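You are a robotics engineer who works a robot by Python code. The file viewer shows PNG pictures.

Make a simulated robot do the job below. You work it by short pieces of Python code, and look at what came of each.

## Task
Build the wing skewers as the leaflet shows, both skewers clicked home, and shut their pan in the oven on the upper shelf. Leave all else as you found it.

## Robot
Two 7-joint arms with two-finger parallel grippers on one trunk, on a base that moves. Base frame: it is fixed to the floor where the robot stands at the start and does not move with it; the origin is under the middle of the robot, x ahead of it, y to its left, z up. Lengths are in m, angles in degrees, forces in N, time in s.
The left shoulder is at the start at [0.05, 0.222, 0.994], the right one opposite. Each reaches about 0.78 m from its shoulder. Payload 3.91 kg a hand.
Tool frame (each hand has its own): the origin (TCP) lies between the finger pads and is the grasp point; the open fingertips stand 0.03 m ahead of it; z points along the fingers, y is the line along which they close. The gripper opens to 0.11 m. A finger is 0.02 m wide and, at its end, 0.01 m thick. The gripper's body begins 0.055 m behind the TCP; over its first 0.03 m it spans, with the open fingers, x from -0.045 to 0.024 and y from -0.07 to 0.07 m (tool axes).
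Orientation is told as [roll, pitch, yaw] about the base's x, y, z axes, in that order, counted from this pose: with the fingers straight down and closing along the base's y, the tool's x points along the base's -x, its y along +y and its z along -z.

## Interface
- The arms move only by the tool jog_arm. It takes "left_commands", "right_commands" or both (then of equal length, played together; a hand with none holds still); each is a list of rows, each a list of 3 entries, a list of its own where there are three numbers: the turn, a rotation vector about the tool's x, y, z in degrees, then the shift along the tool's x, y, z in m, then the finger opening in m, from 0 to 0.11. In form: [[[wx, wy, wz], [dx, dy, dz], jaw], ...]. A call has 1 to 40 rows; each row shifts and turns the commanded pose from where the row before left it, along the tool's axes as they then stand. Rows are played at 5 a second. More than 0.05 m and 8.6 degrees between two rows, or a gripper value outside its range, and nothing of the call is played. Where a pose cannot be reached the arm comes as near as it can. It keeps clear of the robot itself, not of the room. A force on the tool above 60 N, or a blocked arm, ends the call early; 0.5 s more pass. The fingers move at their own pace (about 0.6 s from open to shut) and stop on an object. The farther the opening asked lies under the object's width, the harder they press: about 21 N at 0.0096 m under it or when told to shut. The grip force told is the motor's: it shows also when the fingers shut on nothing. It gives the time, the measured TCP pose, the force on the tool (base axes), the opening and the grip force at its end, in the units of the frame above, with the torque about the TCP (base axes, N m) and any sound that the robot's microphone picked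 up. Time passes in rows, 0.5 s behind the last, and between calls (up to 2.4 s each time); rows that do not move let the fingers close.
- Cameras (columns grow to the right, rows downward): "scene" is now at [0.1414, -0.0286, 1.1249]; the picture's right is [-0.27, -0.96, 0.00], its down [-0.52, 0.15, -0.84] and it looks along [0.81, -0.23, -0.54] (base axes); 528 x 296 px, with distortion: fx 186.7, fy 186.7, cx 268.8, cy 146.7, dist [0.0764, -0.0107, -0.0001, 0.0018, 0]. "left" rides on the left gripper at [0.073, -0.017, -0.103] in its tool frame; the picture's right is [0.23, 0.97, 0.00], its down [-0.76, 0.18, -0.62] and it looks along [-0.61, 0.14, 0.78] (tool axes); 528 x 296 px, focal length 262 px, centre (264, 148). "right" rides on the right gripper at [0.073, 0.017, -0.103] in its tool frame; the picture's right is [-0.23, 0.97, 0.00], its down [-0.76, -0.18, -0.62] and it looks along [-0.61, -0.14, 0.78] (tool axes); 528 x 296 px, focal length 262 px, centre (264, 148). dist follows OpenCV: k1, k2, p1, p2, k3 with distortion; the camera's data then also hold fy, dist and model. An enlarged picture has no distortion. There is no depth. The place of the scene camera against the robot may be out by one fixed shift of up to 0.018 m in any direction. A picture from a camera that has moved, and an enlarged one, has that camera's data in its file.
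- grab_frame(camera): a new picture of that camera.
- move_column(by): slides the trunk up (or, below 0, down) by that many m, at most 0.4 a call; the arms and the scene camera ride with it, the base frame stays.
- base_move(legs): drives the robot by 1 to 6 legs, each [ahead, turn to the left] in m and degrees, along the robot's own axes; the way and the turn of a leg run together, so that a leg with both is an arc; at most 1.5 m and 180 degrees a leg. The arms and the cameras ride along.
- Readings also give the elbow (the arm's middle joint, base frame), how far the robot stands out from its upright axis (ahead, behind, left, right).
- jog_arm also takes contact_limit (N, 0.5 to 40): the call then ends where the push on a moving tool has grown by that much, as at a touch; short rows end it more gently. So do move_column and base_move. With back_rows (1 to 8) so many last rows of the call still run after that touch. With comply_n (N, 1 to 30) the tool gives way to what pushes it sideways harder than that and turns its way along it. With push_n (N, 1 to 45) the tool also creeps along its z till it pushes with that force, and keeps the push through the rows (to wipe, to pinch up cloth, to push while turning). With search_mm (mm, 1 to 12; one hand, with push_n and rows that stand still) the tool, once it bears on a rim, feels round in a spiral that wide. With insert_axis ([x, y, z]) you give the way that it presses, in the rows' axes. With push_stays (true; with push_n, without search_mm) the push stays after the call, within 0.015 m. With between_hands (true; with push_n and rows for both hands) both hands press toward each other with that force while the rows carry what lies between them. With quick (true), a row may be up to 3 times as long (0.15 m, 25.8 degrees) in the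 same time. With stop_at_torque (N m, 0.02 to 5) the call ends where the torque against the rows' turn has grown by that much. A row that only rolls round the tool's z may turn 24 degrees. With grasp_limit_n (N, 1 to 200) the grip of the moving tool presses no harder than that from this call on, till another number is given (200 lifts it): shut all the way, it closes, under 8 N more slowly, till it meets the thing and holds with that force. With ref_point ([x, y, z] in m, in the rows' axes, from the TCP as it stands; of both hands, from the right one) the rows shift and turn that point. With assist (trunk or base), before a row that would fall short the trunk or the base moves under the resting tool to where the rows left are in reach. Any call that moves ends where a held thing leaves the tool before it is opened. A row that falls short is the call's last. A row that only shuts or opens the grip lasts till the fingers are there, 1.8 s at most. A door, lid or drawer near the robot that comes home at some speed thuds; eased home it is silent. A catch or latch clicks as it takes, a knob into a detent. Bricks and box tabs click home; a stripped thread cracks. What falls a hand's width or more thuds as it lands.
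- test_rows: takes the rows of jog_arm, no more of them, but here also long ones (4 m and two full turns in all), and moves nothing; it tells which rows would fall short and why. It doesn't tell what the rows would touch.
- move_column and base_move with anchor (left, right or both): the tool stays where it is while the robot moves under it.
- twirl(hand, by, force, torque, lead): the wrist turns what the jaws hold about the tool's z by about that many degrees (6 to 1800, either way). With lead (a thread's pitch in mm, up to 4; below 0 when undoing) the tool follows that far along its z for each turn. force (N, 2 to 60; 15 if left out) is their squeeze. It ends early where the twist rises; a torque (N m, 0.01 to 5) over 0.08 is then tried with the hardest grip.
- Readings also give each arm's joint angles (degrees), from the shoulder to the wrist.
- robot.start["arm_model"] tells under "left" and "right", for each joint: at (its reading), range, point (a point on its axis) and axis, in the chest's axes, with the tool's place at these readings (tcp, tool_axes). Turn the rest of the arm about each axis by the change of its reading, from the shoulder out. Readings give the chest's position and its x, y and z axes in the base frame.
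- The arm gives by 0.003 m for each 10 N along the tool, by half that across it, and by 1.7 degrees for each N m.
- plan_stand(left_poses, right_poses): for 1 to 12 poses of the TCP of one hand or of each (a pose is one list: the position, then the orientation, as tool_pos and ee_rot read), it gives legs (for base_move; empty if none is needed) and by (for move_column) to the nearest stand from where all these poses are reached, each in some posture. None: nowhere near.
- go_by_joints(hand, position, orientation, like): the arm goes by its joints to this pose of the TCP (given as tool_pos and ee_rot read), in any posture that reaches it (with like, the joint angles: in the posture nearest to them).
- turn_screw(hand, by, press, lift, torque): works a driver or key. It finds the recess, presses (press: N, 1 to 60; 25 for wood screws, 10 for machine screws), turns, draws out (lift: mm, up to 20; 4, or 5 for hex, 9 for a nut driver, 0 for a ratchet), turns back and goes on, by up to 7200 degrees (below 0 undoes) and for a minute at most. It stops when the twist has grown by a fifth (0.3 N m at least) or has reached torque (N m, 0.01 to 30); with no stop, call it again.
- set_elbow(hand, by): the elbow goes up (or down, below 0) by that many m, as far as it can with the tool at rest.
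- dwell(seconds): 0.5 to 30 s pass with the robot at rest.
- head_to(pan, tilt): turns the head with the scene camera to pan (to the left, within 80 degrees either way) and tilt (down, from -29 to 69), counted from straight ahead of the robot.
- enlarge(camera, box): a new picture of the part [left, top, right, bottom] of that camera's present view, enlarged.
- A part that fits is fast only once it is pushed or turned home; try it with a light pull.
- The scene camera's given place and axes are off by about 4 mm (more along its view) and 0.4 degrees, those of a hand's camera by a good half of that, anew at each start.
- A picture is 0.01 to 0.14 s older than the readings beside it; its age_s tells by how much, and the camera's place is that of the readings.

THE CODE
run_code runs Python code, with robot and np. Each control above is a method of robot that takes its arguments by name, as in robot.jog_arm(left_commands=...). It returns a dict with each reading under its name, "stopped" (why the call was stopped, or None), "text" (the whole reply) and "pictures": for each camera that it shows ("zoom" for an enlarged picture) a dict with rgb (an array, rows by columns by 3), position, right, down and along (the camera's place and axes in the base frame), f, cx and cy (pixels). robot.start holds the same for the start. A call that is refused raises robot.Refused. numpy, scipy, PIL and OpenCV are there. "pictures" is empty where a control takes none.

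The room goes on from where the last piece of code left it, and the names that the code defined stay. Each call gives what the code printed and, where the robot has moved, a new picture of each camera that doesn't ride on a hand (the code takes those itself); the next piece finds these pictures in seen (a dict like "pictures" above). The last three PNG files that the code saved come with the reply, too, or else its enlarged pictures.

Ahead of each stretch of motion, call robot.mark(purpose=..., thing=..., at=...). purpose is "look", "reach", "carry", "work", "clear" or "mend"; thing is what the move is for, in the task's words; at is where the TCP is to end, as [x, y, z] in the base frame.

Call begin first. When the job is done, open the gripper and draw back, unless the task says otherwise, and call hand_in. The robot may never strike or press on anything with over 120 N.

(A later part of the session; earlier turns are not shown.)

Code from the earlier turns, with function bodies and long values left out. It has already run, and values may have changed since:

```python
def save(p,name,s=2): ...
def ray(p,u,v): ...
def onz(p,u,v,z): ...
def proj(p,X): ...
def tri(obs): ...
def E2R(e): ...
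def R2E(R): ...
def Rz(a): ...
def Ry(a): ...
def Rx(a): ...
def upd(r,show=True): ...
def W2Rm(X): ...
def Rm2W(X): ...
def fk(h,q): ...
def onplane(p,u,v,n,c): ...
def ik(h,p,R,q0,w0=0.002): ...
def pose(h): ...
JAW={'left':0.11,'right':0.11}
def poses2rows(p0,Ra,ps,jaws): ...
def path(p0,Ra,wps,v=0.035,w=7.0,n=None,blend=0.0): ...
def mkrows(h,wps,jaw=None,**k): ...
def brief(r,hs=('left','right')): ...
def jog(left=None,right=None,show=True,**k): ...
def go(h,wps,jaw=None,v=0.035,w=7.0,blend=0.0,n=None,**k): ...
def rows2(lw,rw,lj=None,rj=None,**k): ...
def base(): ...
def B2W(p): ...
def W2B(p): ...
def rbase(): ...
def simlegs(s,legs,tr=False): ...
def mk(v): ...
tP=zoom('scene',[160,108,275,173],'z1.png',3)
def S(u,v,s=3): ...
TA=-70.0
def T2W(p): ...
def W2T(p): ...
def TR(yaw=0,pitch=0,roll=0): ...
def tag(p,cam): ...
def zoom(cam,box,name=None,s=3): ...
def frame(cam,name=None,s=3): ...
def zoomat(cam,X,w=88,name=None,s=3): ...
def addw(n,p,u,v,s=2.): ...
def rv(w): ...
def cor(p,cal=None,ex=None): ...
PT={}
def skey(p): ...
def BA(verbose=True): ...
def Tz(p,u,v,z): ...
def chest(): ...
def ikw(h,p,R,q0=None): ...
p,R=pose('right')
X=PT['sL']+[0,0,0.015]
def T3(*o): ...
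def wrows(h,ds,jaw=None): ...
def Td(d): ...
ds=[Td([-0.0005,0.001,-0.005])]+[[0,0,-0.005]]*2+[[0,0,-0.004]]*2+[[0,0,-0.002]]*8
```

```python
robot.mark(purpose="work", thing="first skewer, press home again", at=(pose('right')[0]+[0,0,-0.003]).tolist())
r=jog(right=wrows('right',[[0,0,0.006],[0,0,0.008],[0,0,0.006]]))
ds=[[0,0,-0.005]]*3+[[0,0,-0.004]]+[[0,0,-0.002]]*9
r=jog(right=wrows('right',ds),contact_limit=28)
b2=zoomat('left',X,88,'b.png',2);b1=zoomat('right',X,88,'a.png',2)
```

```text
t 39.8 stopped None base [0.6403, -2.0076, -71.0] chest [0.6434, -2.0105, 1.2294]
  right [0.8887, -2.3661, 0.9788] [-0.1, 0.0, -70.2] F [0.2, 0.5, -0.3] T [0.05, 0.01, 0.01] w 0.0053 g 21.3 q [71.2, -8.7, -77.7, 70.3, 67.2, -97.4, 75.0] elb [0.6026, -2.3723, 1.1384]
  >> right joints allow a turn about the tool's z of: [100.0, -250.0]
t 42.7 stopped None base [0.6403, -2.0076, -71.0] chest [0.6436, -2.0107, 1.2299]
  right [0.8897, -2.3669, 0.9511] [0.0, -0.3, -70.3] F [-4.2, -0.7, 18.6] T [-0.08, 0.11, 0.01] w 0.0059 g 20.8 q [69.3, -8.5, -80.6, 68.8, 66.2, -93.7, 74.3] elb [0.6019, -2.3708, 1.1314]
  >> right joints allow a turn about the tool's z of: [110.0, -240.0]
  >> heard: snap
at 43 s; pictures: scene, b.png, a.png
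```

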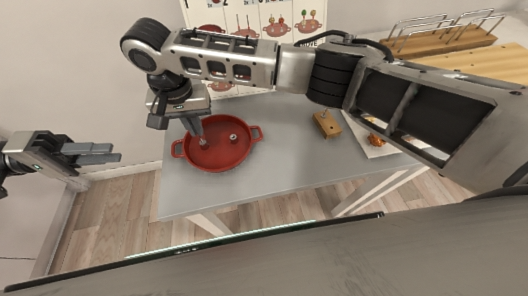

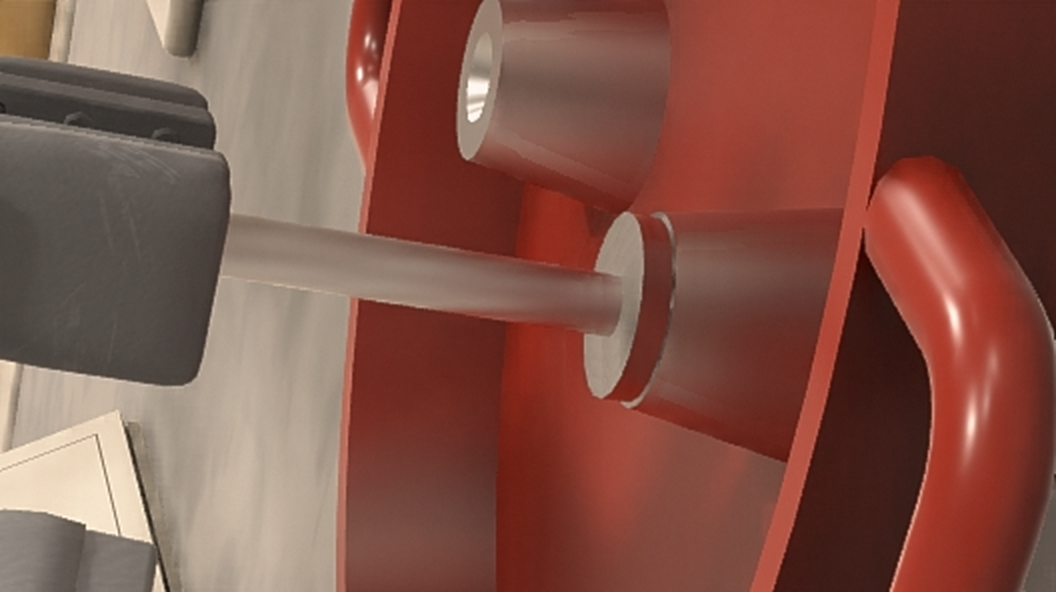

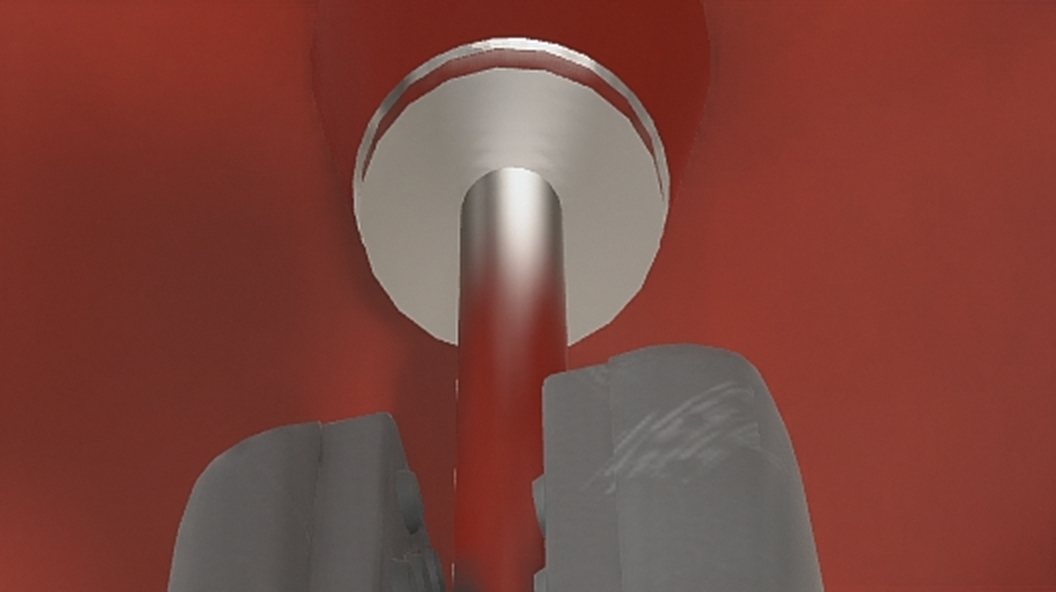

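```python
robot.mark(purpose="work", thing="first skewer, light pull", at=(pose('right')[0]+[0,0,0.001]).tolist())
r=jog(right=wrows('right',[[0,0,0.003]]*2+[[0,0,0.0015],[0,0,0.001]]+[[0,0,0]]*4))
b3=zoomat('left',X,88,'b.png',2)
```

```text
t 44.4 stopped None base [0.6403, -2.0076, -71.0] chest [0.6436, -2.0105, 1.2298]
  right [0.8897, -2.367, 0.9511] [-0.1, -0.3, -70.1] F [-1.0, 0.4, -0.7] T [-0.17, -0.06, -0.01] w 0.0052 g 21.4 q [69.3, -8.3, -80.5, 69.2, 66.2, -93.8, 74.5] elb [0.6004, -2.3685, 1.1308]
  >> left_mean force: [0.13, -0.12, 0.17]
  >> right_mean force: [-0.42, 0.82, -0.19]
  >> right joints allow a turn about the tool's z of: [110.0, -250.0]
at 44 s; pictures: scene, b.png
```

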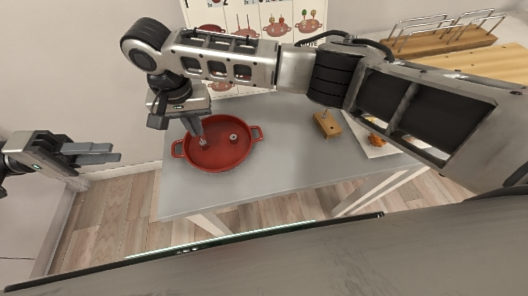

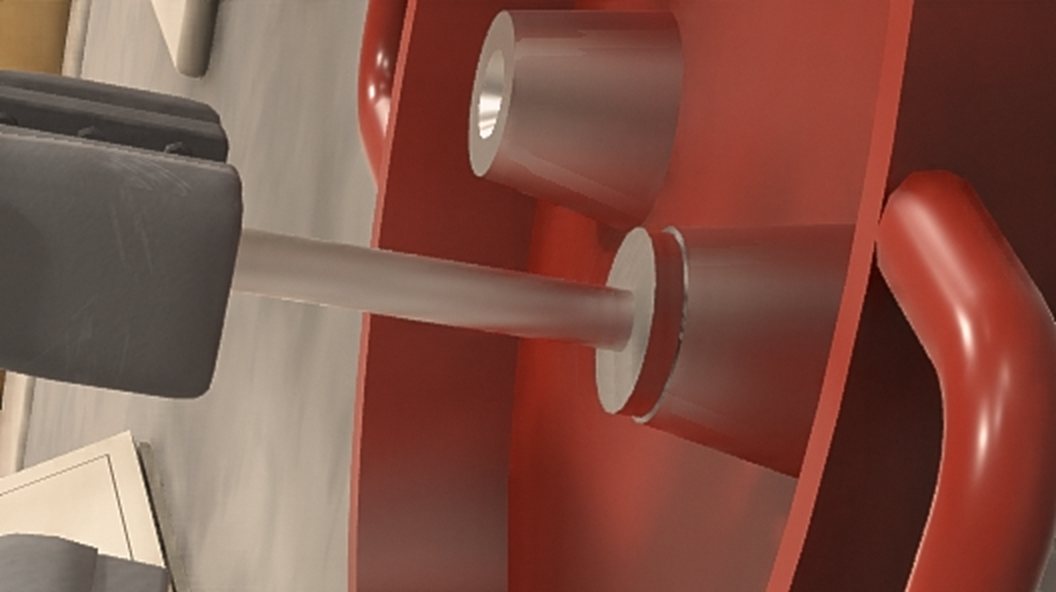

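```python
r=jog(right=wrows('right',[[0,0,0.001]]*2+[[0,0,0]]*4))
b3=zoomat('left',X,88,'b.png',2)
```

```text
t 45.7 stopped None base [0.6403, -2.0076, -71.0] chest [0.6439, -2.0108, 1.2298]
  right [0.8898, -2.3672, 0.9511] [0.0, -0.2, -70.2] F [0.4, 1.3, -6.8] T [-0.22, -0.1, -0.02] w 0.0052 g 21.4 q [69.3, -8.3, -80.5, 69.2, 66.2, -93.8, 74.5] elb [0.6004, -2.3685, 1.1308]
  >> left_mean force: [0.41, -0.02, 0.16]
  >> right_mean force: [-0.08, 1.32, -6.2]
  >> right joints allow a turn about the tool's z of: [110.0, -250.0]
at 46 s; pictures: scene, b.png
```

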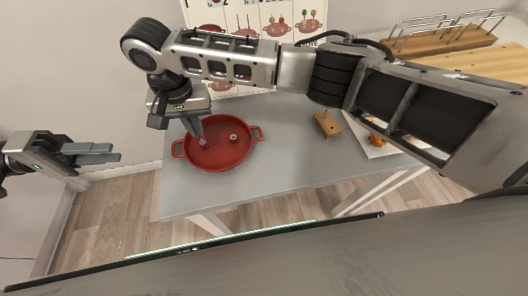

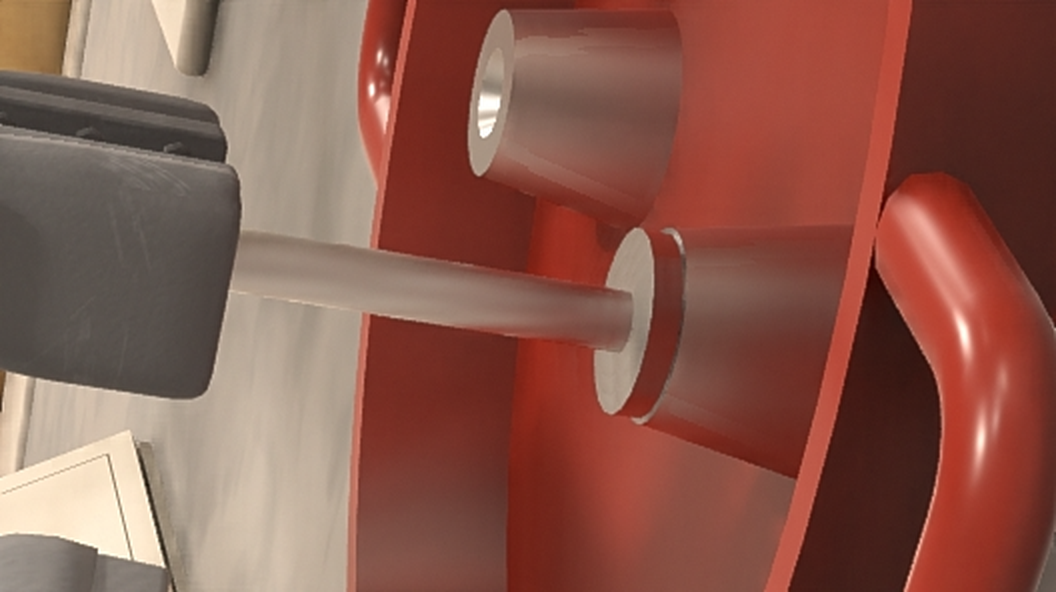

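```python
r=jog(right=wrows('right',[[0,0,0.001]]+[[0,0,0]]*4))
b4=zoomat('left',X,88,'b.png',2)
```

```text
t 47.0 stopped None base [0.6404, -2.0076, -71.0] chest [0.6437, -2.0107, 1.2298]
  right [0.8888, -2.3671, 0.9543] [0.2, 0.0, -70.1] F [1.0, -1.3, 0.4] T [-0.08, -0.08, 0.01] w 0.0052 g 20.9 q [69.5, -8.2, -80.1, 69.4, 66.5, -94.1, 74.4] elb [0.5962, -2.3711, 1.1313]
  >> left_mean force: [0.02, 0.04, -0.1]
  >> right_mean force: [0.46, -0.41, -0.41]
  >> right joints allow a turn about the tool's z of: [110.0, -250.0]
  >> heard: pop
at 47 s; pictures: scene, b.png
```

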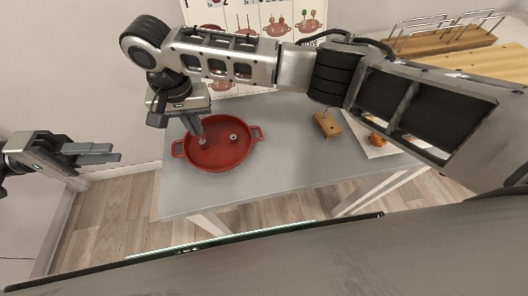

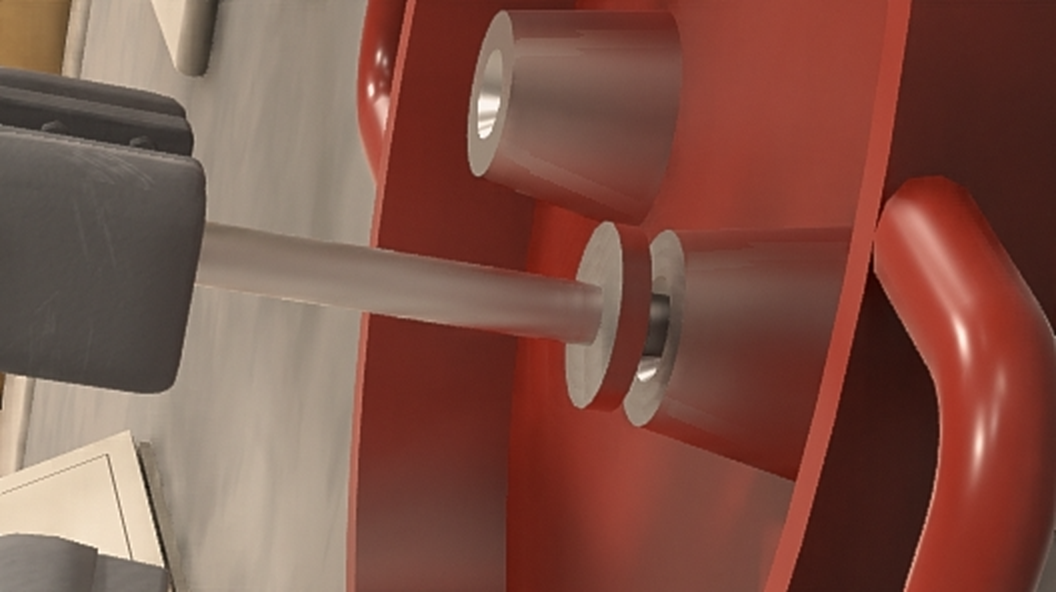

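```python
robot.mark(purpose="work", thing="first skewer, press home again", at=(pose('right')[0]+[0,0,-0.003]).tolist())
r=jog(right=wrows('right',[[0,0,0.005],[0,0,0.007],[0,0,0.005]]),show=False)
z0=pose('right')[0][2];print(z0)
ds=[[0,0,-0.005]]*3+[[0,0,-0.003]]+[[0,0,-0.002]]*5
r=jog(right=wrows('right',ds),contact_limit=22)
cmd=z0-0.028;z1_=pose('right')[0][2];print(cmd,z1_)
if 'snap' in r['text']:
    up=z1_-cmd+0.0003
    robot.mark(purpose="work", thing="first skewer, light pull", at=pose('right')[0].tolist())
    r=jog(right=wrows('right',[[0,0,up*0.45],[0,0,up*0.35],[0,0,up*0.2]]+[[0,0,0]]*3))
b4=zoomat('left',X,88,'b.png',2)
```

```text
0.9703
t 50.1 stopped None base [0.6403, -2.0076, -71.0] chest [0.6414, -2.0107, 1.2299]
  right [0.8889, -2.3671, 0.9509] [0.1, -0.1, -70.1] F [-2.6, 0.2, 17.5] T [-0.1, 0.1, -0.05] w 0.0052 g 20.2 q [69.0, -8.6, -80.1, 68.6, 65.8, -94.0, 74.0] elb [0.5999, -2.3705, 1.129]
  >> right joints allow a turn about the tool's z of: [110.0, -250.0]
  >> heard: snap
0.9423 0.9509
t 51.4 stopped None base [0.6403, -2.0076, -71.0] chest [0.643, -2.0105, 1.2296]
  right [0.8886, -2.3668, 0.9509] [0.1, -0.1, -70.1] F [0.0, -1.8, -5.5] T [-0.15, -0.08, 0.01] w 0.0052 g 20.5 q [68.9, -8.4, -80.0, 69.3, 65.7, -94.2, 74.3] elb [0.5979, -2.3711, 1.1273]
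  >> left_mean force: [0.17, -0.01, -0.12]
  >> right_mean force: [0.7, -2.04, -5.12]
  >> right joints allow a turn about the tool's z of: [110.0, -250.0]
at 51 s; pictures: scene, b.png
```

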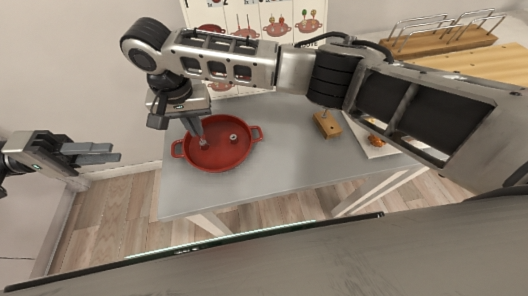

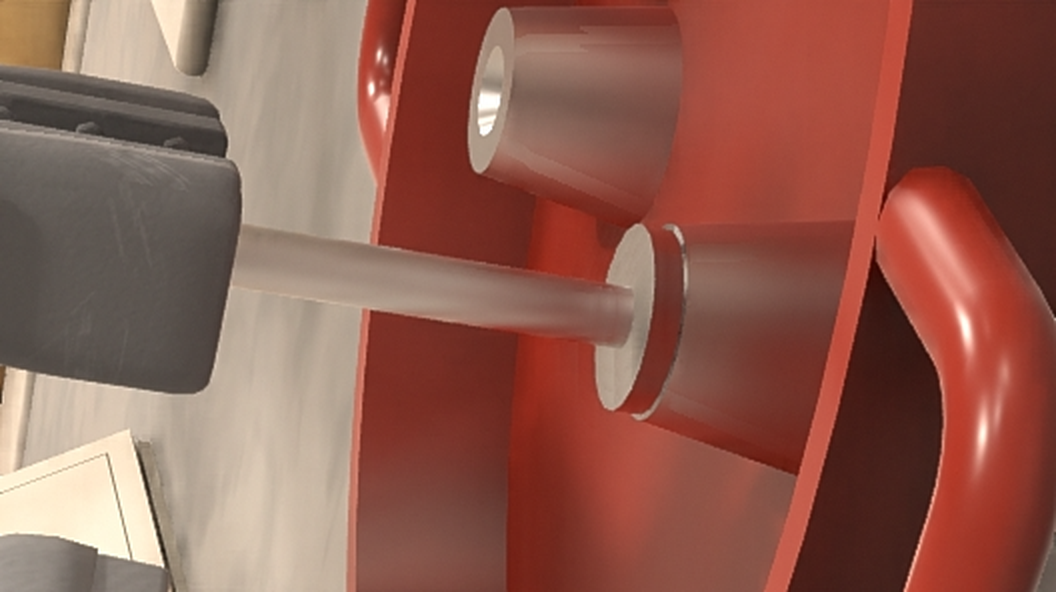

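```python
robot.mark(purpose="clear", thing="first skewer", at=(pose('right')[0]+[0,0,0.08]).tolist())
r=jog(right=wrows('right',[[0,0,-0.0015],[0,0,0]],jaw=0.028))
p,R=pose('right');gF=(PT['colF']*0.4+PT['tipF']*0.6);gp=np.r_[gF[:2],0.950]
robot.mark(purpose="reach", thing="second skewer", at=gp.tolist())
r=go('right',[(np.r_[p[:2],1.04],TR()),(np.r_[gp[:2],1.04],TR()),(gp,TR())],v=0.03,blend=0.02)
p,R=pose('right');print(R.T@(PT['colF']-p),R.T@(PT['tipF']-p))
h3=frame('right','a.png');s3=zoomat('scene',(PT['sL']+PT['sR'])/2+[0,0,0.04],110,'b.png');l3=frame('left','c.png')
```

```text
t 52.1 stopped None base [0.6403, -2.0076, -71.0] chest [0.6428, -2.0102, 1.2298]
  right [0.8893, -2.3648, 0.9518] [0.1, -0.1, -70.1] F [0.5, 0.2, -0.4] T [0.0, 0.02, 0.02] w 0.028 g 0.0 q [69.0, -8.5, -79.9, 69.1, 65.7, -94.3, 74.3] elb [0.6019, -2.3658, 1.1287]
  >> right joints allow a turn about the tool's z of: [110.0, -250.0]
t 56.6 stopped None base [0.6403, -2.0076, -71.0] chest [0.6427, -2.0101, 1.2296]
  right [0.5557, -2.5305, 0.9474] [0.0, 0.2, -69.8] F [0.9, -0.3, -0.9] T [0.02, 0.01, -0.01] w 0.028 g 0.1 q [67.2, 50.6, -76.1, 95.8, 75.5, -87.6, 42.9] elb [0.3079, -2.3848, 1.1553]
  >> right joints allow a turn about the tool's z of: [130.0, -210.0]
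[0.0029 0.0025 0.0704] [ 0.0023  0.0023 -0.0323]
at 57 s; pictures: scene, a.png, b.png, c.png
```

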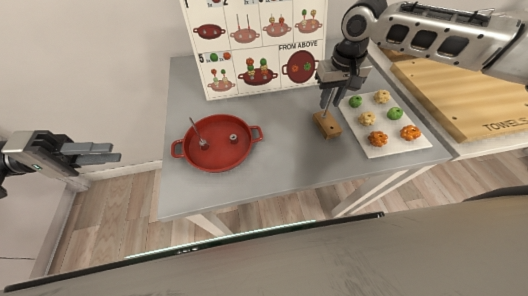

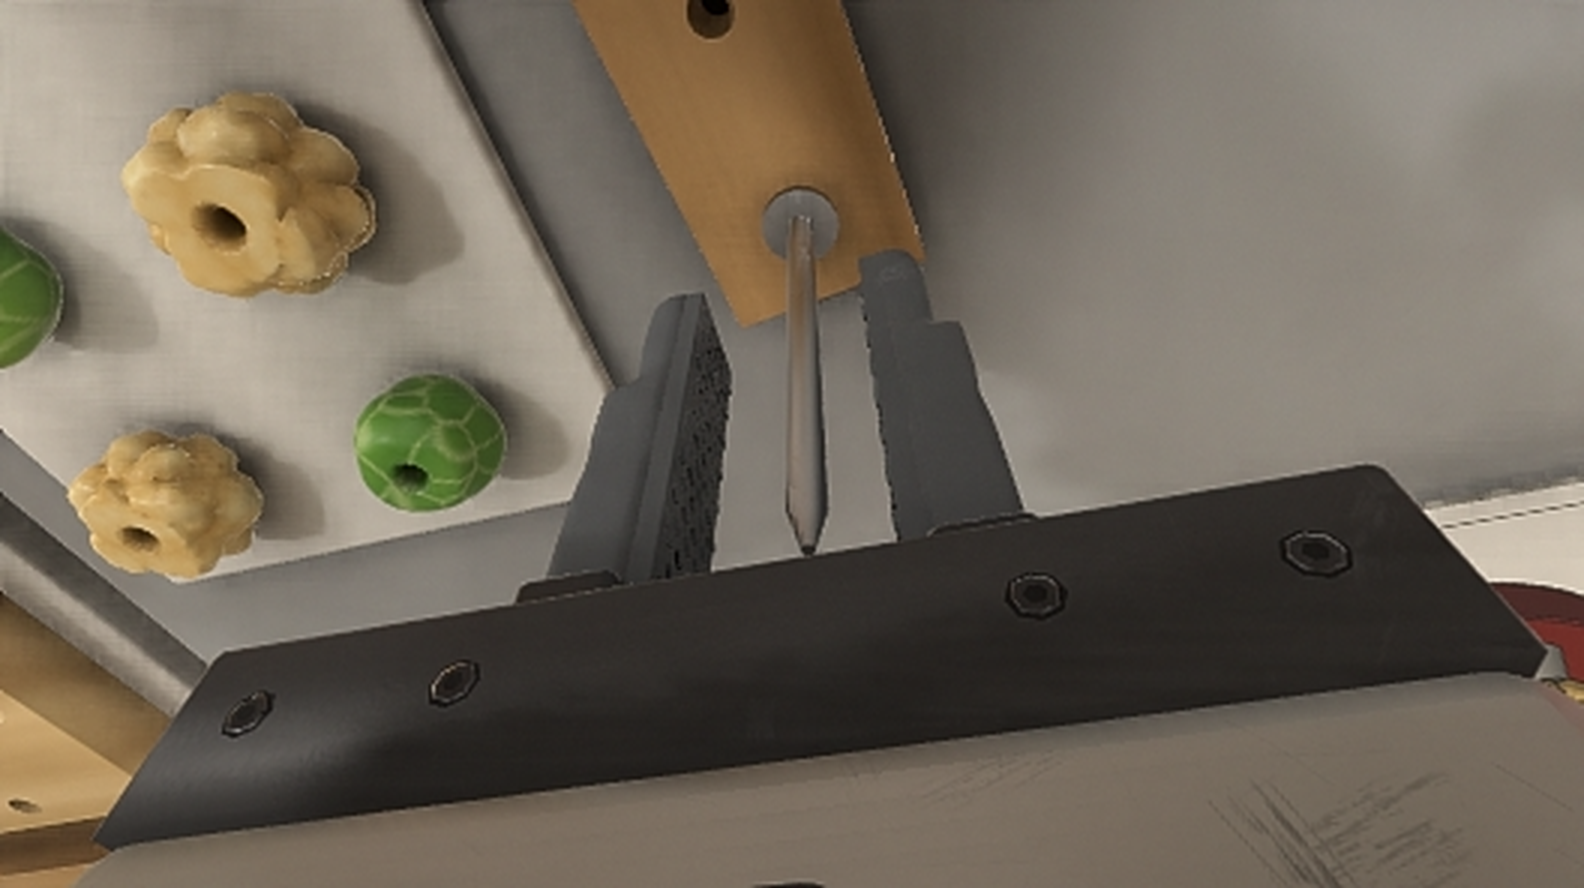

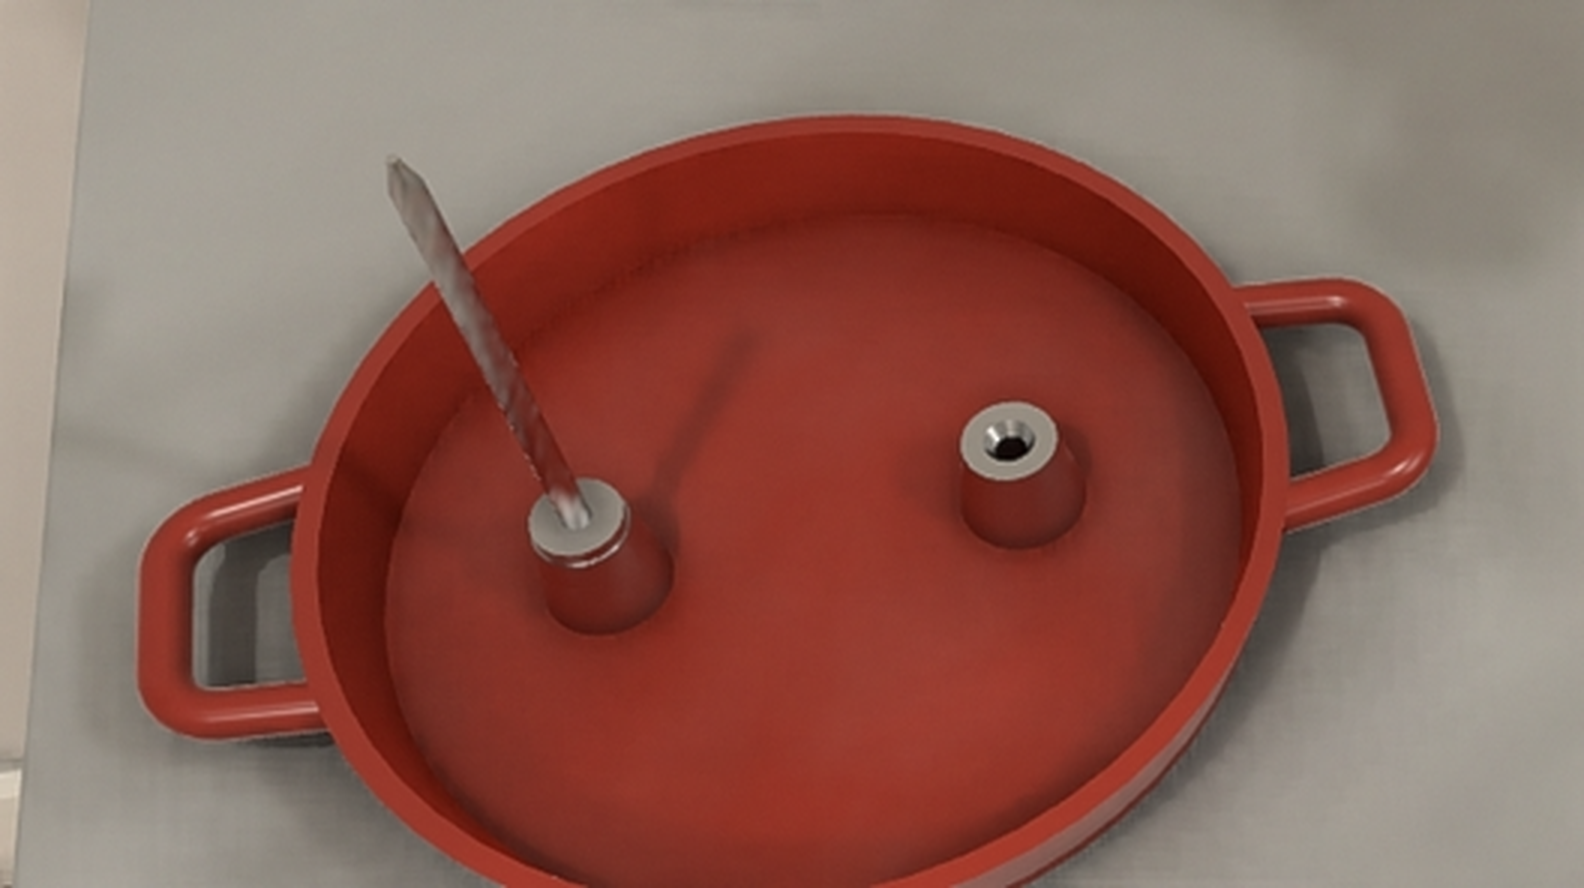

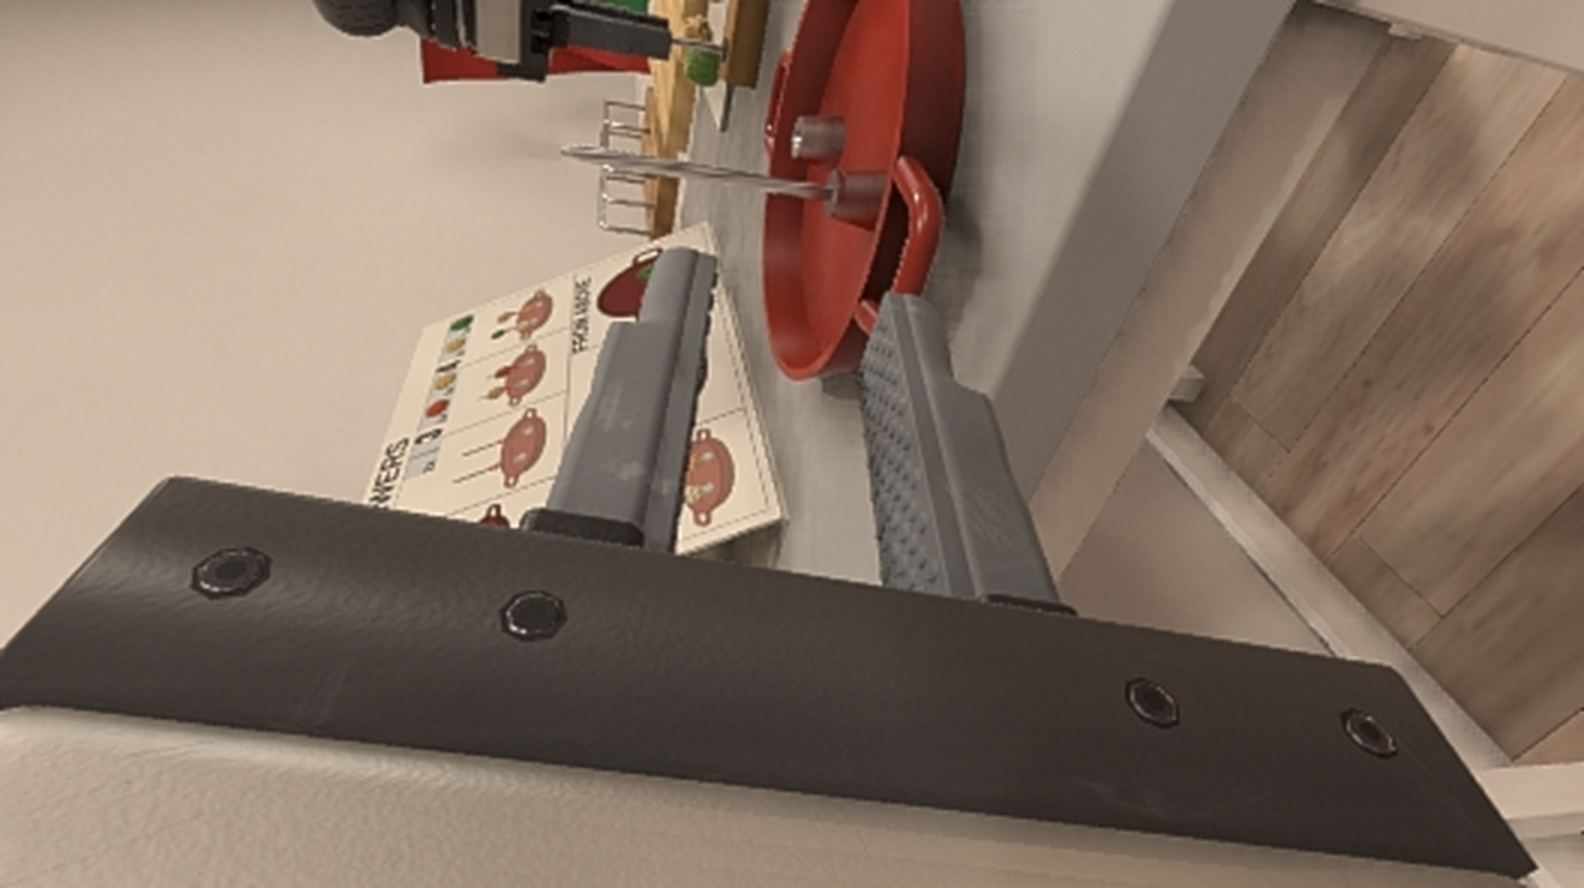

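```python
for a in [('colF',h3,800,222),('tipF',h3,808,551,3),('blk3',h3,745,326),('p1',h3,220,226,3),('p2',h3,140,536,3),('g1',h3,408,476,3)]: addw(*a)
BA(False)
for n in('o1','o2','p1','p2','g1','g2'): print(n,W2T(PT[n]))
c_=R.T@(onz(cor(h3),*S(800,222),PT['colF'][2])-p);t_=R.T@(onz(cor(h3),*S(808,551),PT['tipF'][2])-p);print(c_,t_)
sR2=onz(cor(s3),*S(1009,440),0.8758);print(W2T(sR2),W2T(onz(cor(tP),*S(992,392),0.8758)))
d=(c_+t_)/2
r=jog(right=[[[0,0,0],[float(d[0]),float(d[1]),0],0.018],[[0,0,0],[0,0,0],0.0]])
if 0.002<r['right_width']<0.009:
    p,R=pose('right');tgt=np.r_[sR2[:2],p[2]+0.03]
    robot.mark(purpose="carry", thing="second skewer", at=tgt.tolist())
    r=go('right',[(p+[0,0,0.05],TR()),(np.r_[tgt[:2],p[2]+0.047],TR()),(tgt,TR())],v=0.025,blend=0.02)
    X=sR2+[0,0,0.015]
    a1=zoomat('right',X,88,'a.png');a2=zoomat('left',X,88,'b.png');a3=zoomat('scene',X,70,'c.png')
```

```text
o1 [ 0.3519 -0.3734  0.8911]
o2 [ 0.3544 -0.4687  0.8911]
p1 [ 0.426  -0.3782  0.8885]
p2 [ 0.5039 -0.4642  0.8885]
g1 [ 0.4996 -0.3744  0.8898]
g2 [ 0.4287 -0.4669  0.8897]
[0.0049 0.0027 0.0701] [ 0.0031  0.0021 -0.0327]
[0.4282 0.0264 0.8758] [0.4282 0.0262 0.8758]
t 57.2 stopped None base [0.6403, -2.0076, -71.0] chest [0.6427, -2.0102, 1.2296]
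  right [0.5566, -2.5249, 0.9478] [0.0, 0.2, -69.8] F [0.2, -1.0, -0.5] T [0.01, 0.0, 0.02] w 0.0053 g 21.4 q [67.1, 51.0, -76.0, 97.2, 75.4, -87.8, 43.9] elb [0.3046, -2.3811, 1.1527]
  >> right joints allow a turn about the tool's z of: [130.0, -210.0]
t 60.8 stopped None base [0.6403, -2.0076, -71.0] chest [0.6428, -2.0101, 1.2298]
  right [0.8116, -2.4019, 0.9778] [0.0, 0.3, -69.8] F [-0.6, 1.3, -0.4] T [0.02, -0.02, 0.01] w 0.0053 g 20.9 q [72.8, 7.8, -80.3, 86.1, 72.6, -95.9, 75.0] elb [0.5246, -2.4044, 1.1439]
  >> right joints allow a turn about the tool's z of: [100.0, -250.0]
at 61 s; pictures: scene, a.png, b.png, c.png
```

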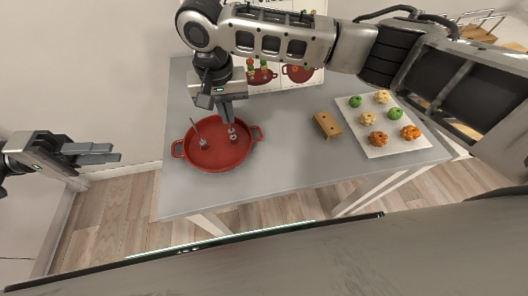

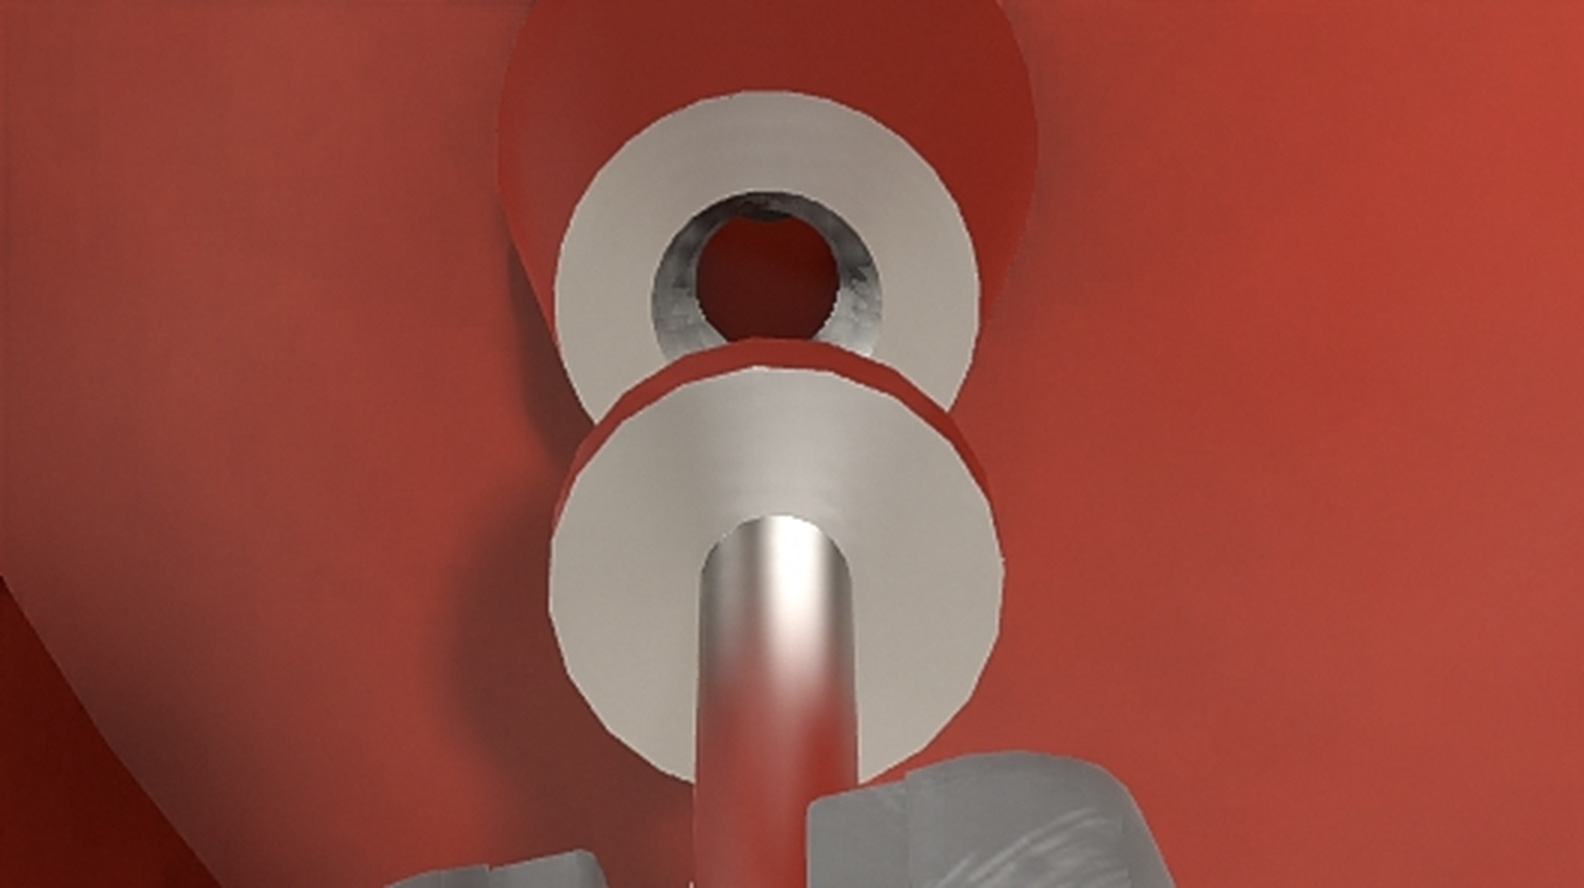

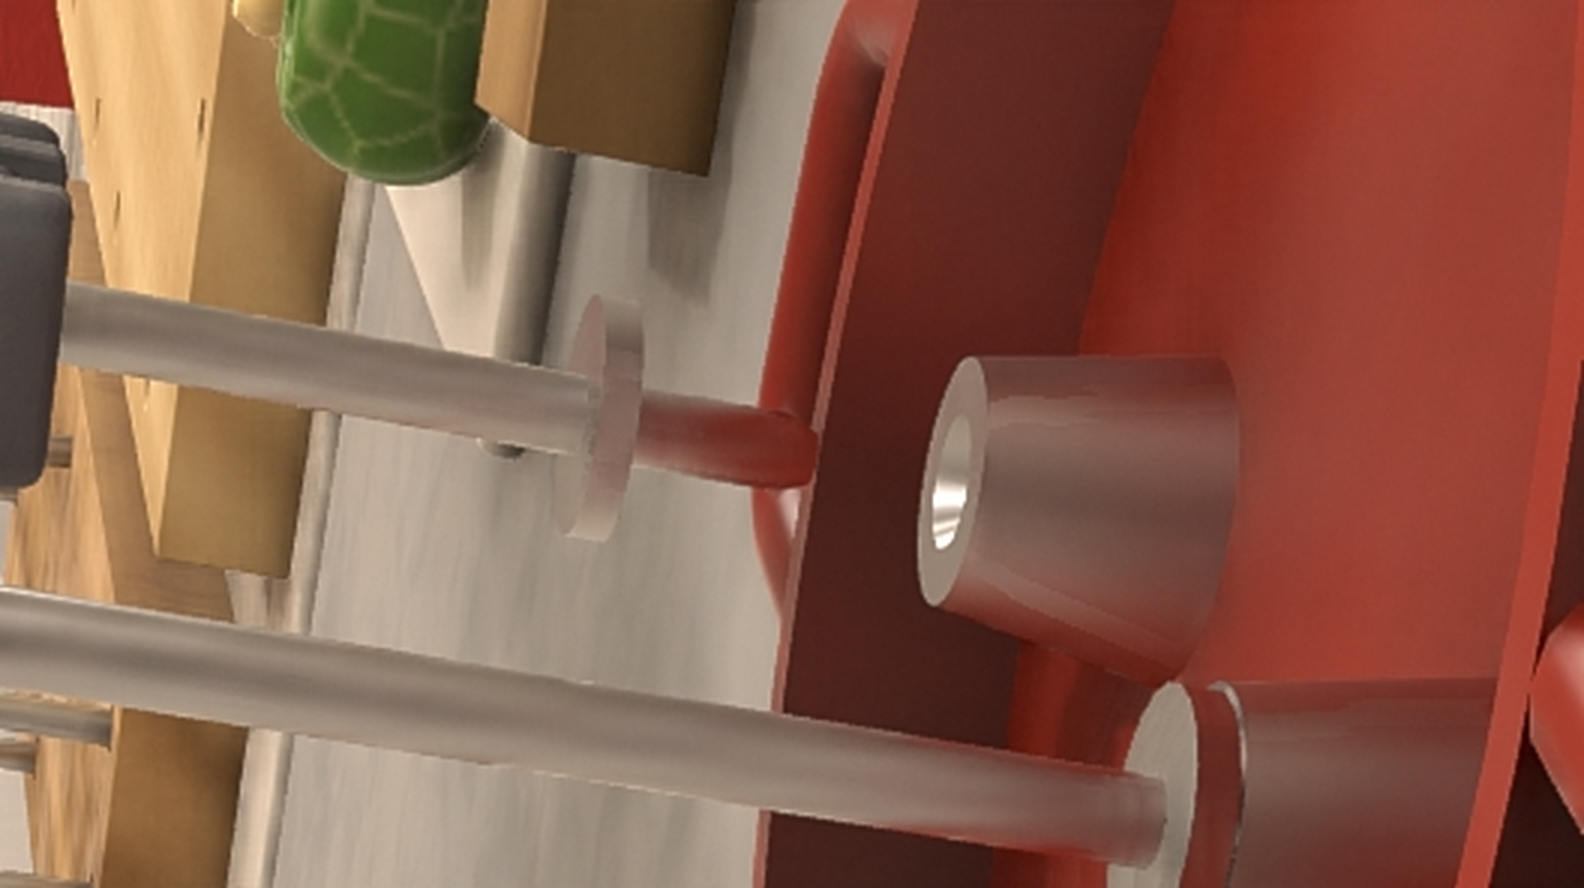

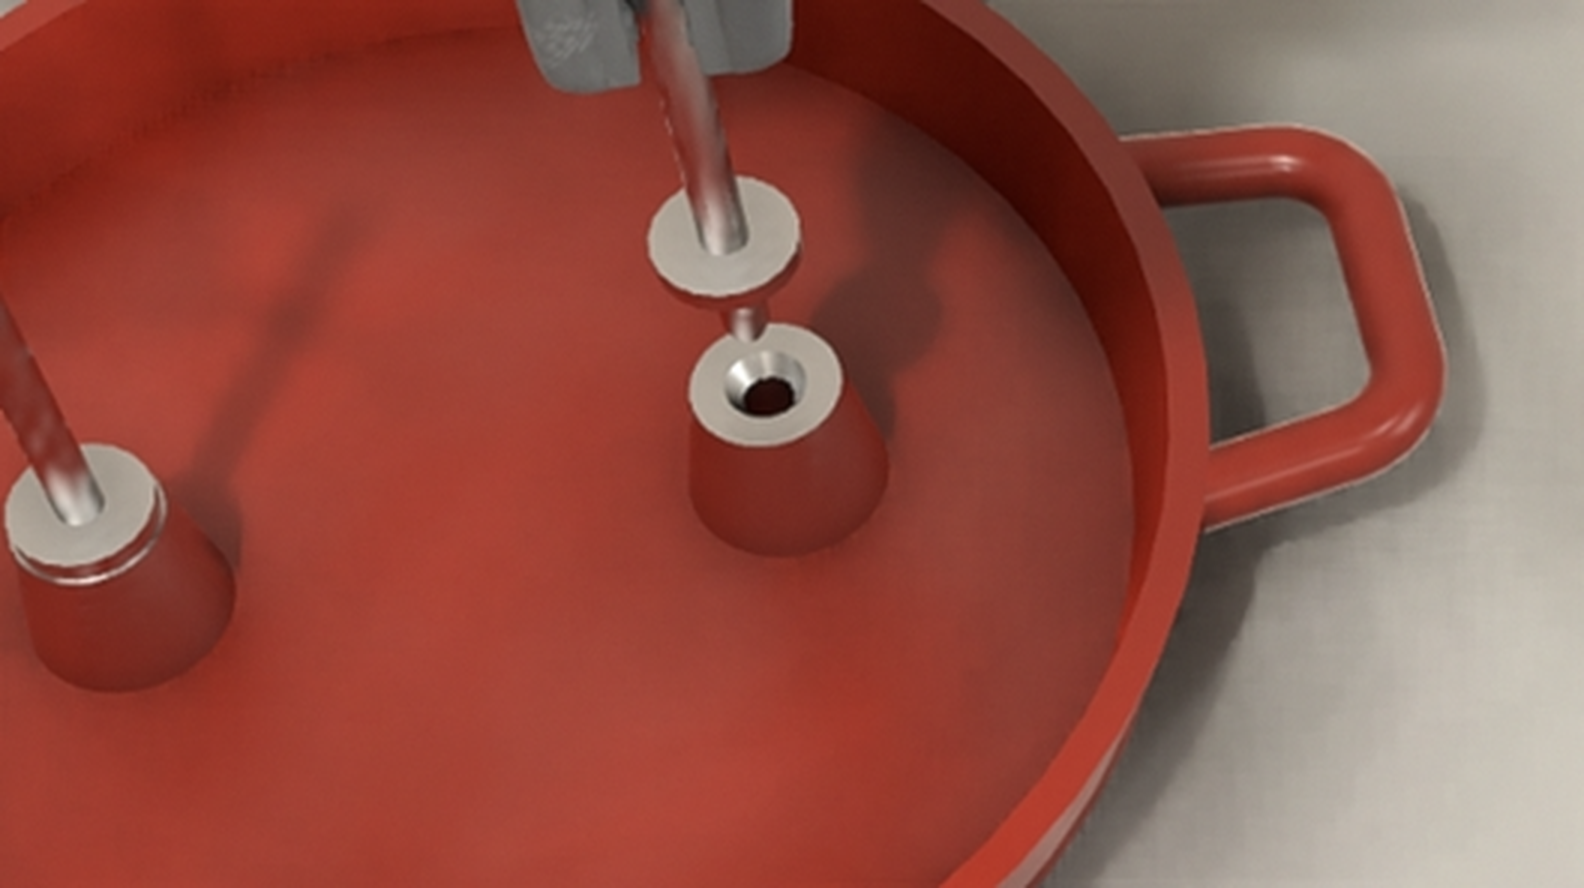

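```python
p,R=pose('right')
so,e=T3((a1,767,303),(a2,953,481),(a3,765,384));co,e2=T3((a1,776,586),(a2,583,417),(a3,724,236))
d=so-co;print(W2T(so),W2T(co),e,e2)
assert np.hypot(*d[:2])<0.003
seat=-d[2]-0.003;print(seat)
robot.mark(purpose="work", thing="second skewer", at=(p+[d[0],d[1],-seat]).tolist())
k=(seat+0.007-0.012)/4
ds=[[d[0],d[1],-k]]+[[0,0,-k]]*3+[[0,0,-0.002]]*6
r=jog(right=wrows('right',ds),contact_limit=22)
if 'snap' in r['text']:
    robot.mark(purpose="work", thing="second skewer, light pull", at=pose('right')[0].tolist())
    up=min(r['right_contact_force'][2]/2600+0.0007,0.008)
    r=jog(right=wrows('right',[[0,0,up*0.45],[0,0,up*0.35],[0,0,up*0.2]]+[[0,0,0]]*3))
b4=zoomat('left',X,88,'b.png',2)
```

```text
[0.4273 0.0268 0.8761] [0.4274 0.027  0.9066] [0.0014, 0.0009, 0.0006] [0.0015, 0.0009, 0.0007]
0.02748134739121944
t 63.1 stopped None base [0.6403, -2.0076, -71.0] chest [0.6432, -2.0105, 1.2291]
  right [0.8116, -2.4001, 0.9503] [0.0, 0.3, -69.8] F [-2.8, 1.1, 13.3] T [0.12, 0.16, 0.0] w 0.0053 g 21.1 q [70.1, 7.7, -81.9, 84.2, 70.1, -93.1, 73.7] elb [0.5241, -2.3997, 1.1341]
  >> right joints allow a turn about the tool's z of: [110.0, -250.0]
  >> heard: snap
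t 64.4 stopped None base [0.6403, -2.0076, -71.0] chest [0.6438, -2.0113, 1.2293]
  right [0.8116, -2.4002, 0.9503] [0.0, 0.4, -69.8] F [-0.8, 1.9, 2.2] T [0.08, 0.0, -0.03] w 0.0053 g 20.6 q [70.1, 7.8, -81.8, 84.5, 70.1, -93.2, 73.8] elb [0.5241, -2.3997, 1.1341]
  >> left_mean force: [0.3, -0.08, 0.17]
  >> right_mean force: [-1.23, 1.84, 2.74]
  >> right joints allow a turn about the tool's z of: [110.0, -250.0]
at 64 s; pictures: scene, b.png
```

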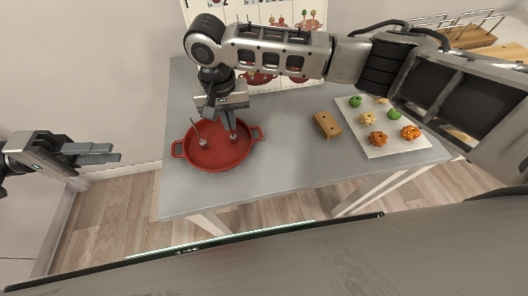

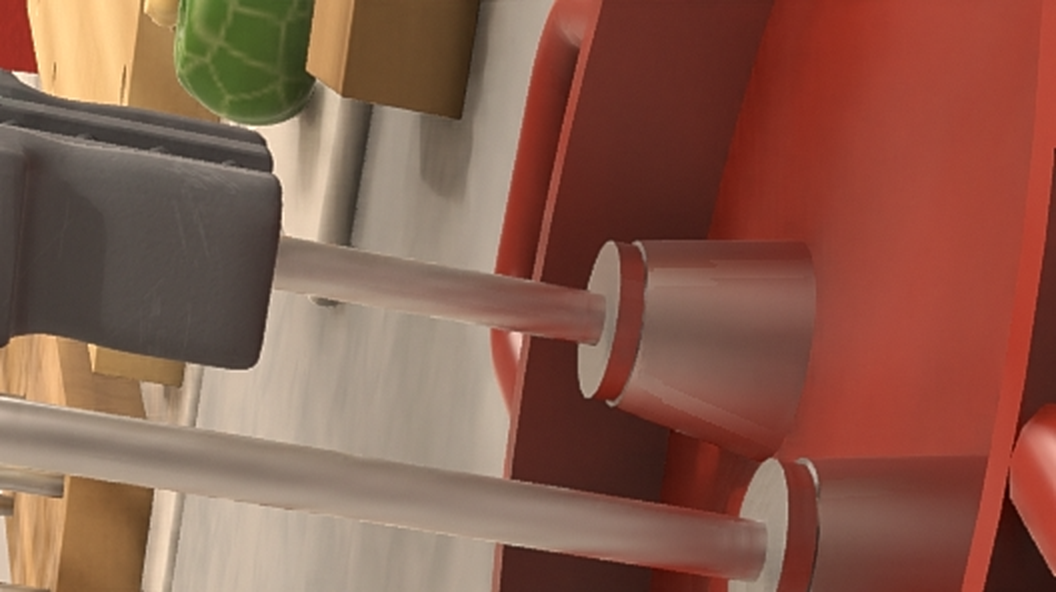

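```python
r=jog(right=wrows('right',[[0,0,0.001]]*2+[[0,0,0]]*3))
b4=zoomat('left',X,88,'b.png',2)
```

```text
t 65.5 stopped None base [0.6403, -2.0076, -71.0] chest [0.644, -2.0116, 1.2293]
  right [0.8116, -2.4002, 0.9503] [0.0, 0.4, -69.8] F [-0.2, 1.8, -2.3] T [0.05, -0.01, -0.01] w 0.0053 g 20.7 q [70.1, 7.8, -81.8, 84.5, 70.1, -93.3, 73.9] elb [0.5217, -2.4019, 1.1288]
  >> left_mean force: [-0.02, 0.05, -0.25]
  >> right_mean force: [-0.27, 2.45, -2.12]
  >> right joints allow a turn about the tool's z of: [110.0, -250.0]
at 66 s; pictures: scene, b.png
```

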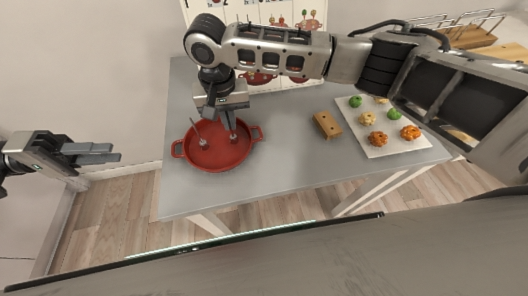

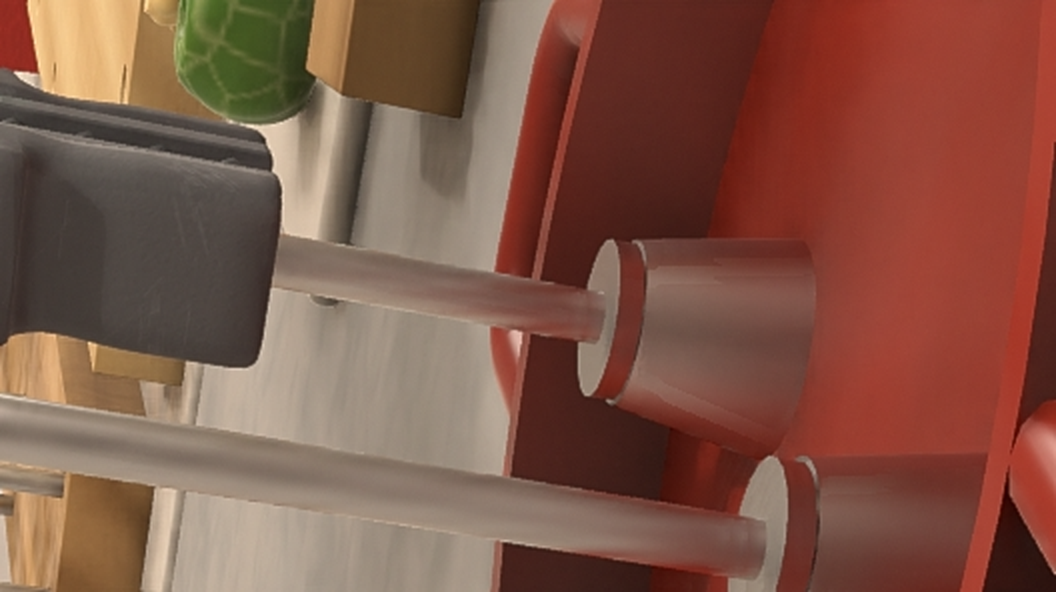

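```python
robot.mark(purpose="clear", thing="second skewer", at=(pose('right')[0]+[0,0,0.08]).tolist())
r=jog(right=wrows('right',[[0,0,-0.0007],[0,0,0]],jaw=0.03))
ZG=0.894
def reach_piece(n,label,jaw=0.062,zup=1.04):
    p,R=pose('right');gp=np.r_[PT[n][:2],ZG]
    robot.mark(purpose="reach", thing=label, at=gp.tolist())
    mid=np.r_[p[:2]+(gp[:2]-p[:2])/np.linalg.norm(gp[:2]-p[:2])*(W2T(p)[1]+0.06),zup]
    return go('right',[(np.r_[p[:2],zup],TR()),(mid,TR()),(np.r_[gp[:2],0.965],TR()),(gp,TR())],jaw=jaw,v=0.035,blend=0.02)
r=reach_piece('o1','orange piece')
p,R=pose('right');print(R.T@(PT['o1']-p))
h4=frame('right','a.png');s4=zoomat('scene',(PT['sL']+PT['sR'])/2+[0,0,0.06],88,'b.png');l4=zoomat('left',(PT['sL']+PT['sR'])/2+[0,0,0.06],110,'c.png')
```

```text
t 66.3 stopped None base [0.6403, -2.0076, -71.0] chest [0.6439, -2.0117, 1.2293]
  right [0.8115, -2.4001, 0.9504] [-0.1, -0.2, -69.8] F [0.5, 0.8, -0.1] T [0.01, 0.01, 0.02] w 0.0304 g 0.1 q [70.1, 7.8, -81.9, 85.0, 69.7, -93.2, 74.3] elb [0.5223, -2.4023, 1.1307]
  >> right joints allow a turn about the tool's z of: [110.0, -250.0]
t 70.4 stopped None base [0.6403, -2.0076, -71.0] chest [0.6439, -2.0117, 1.2298]
  right [0.4085, -2.4637, 0.8916] [0.0, 0.3, -70.3] F [1.2, -0.2, 0.5] T [0.0, -0.02, -0.02] w 0.0626 g 0.0 q [53.8, 77.8, -78.7, 110.6, 74.1, -70.5, 34.4] elb [0.2018, -2.2908, 1.1856]
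  >> right joints allow a turn about the tool's z of: [130.0, -200.0]
[-0.002   0.0005  0.0005]
at 70 s; pictures: scene, a.png, b.png, c.png
```

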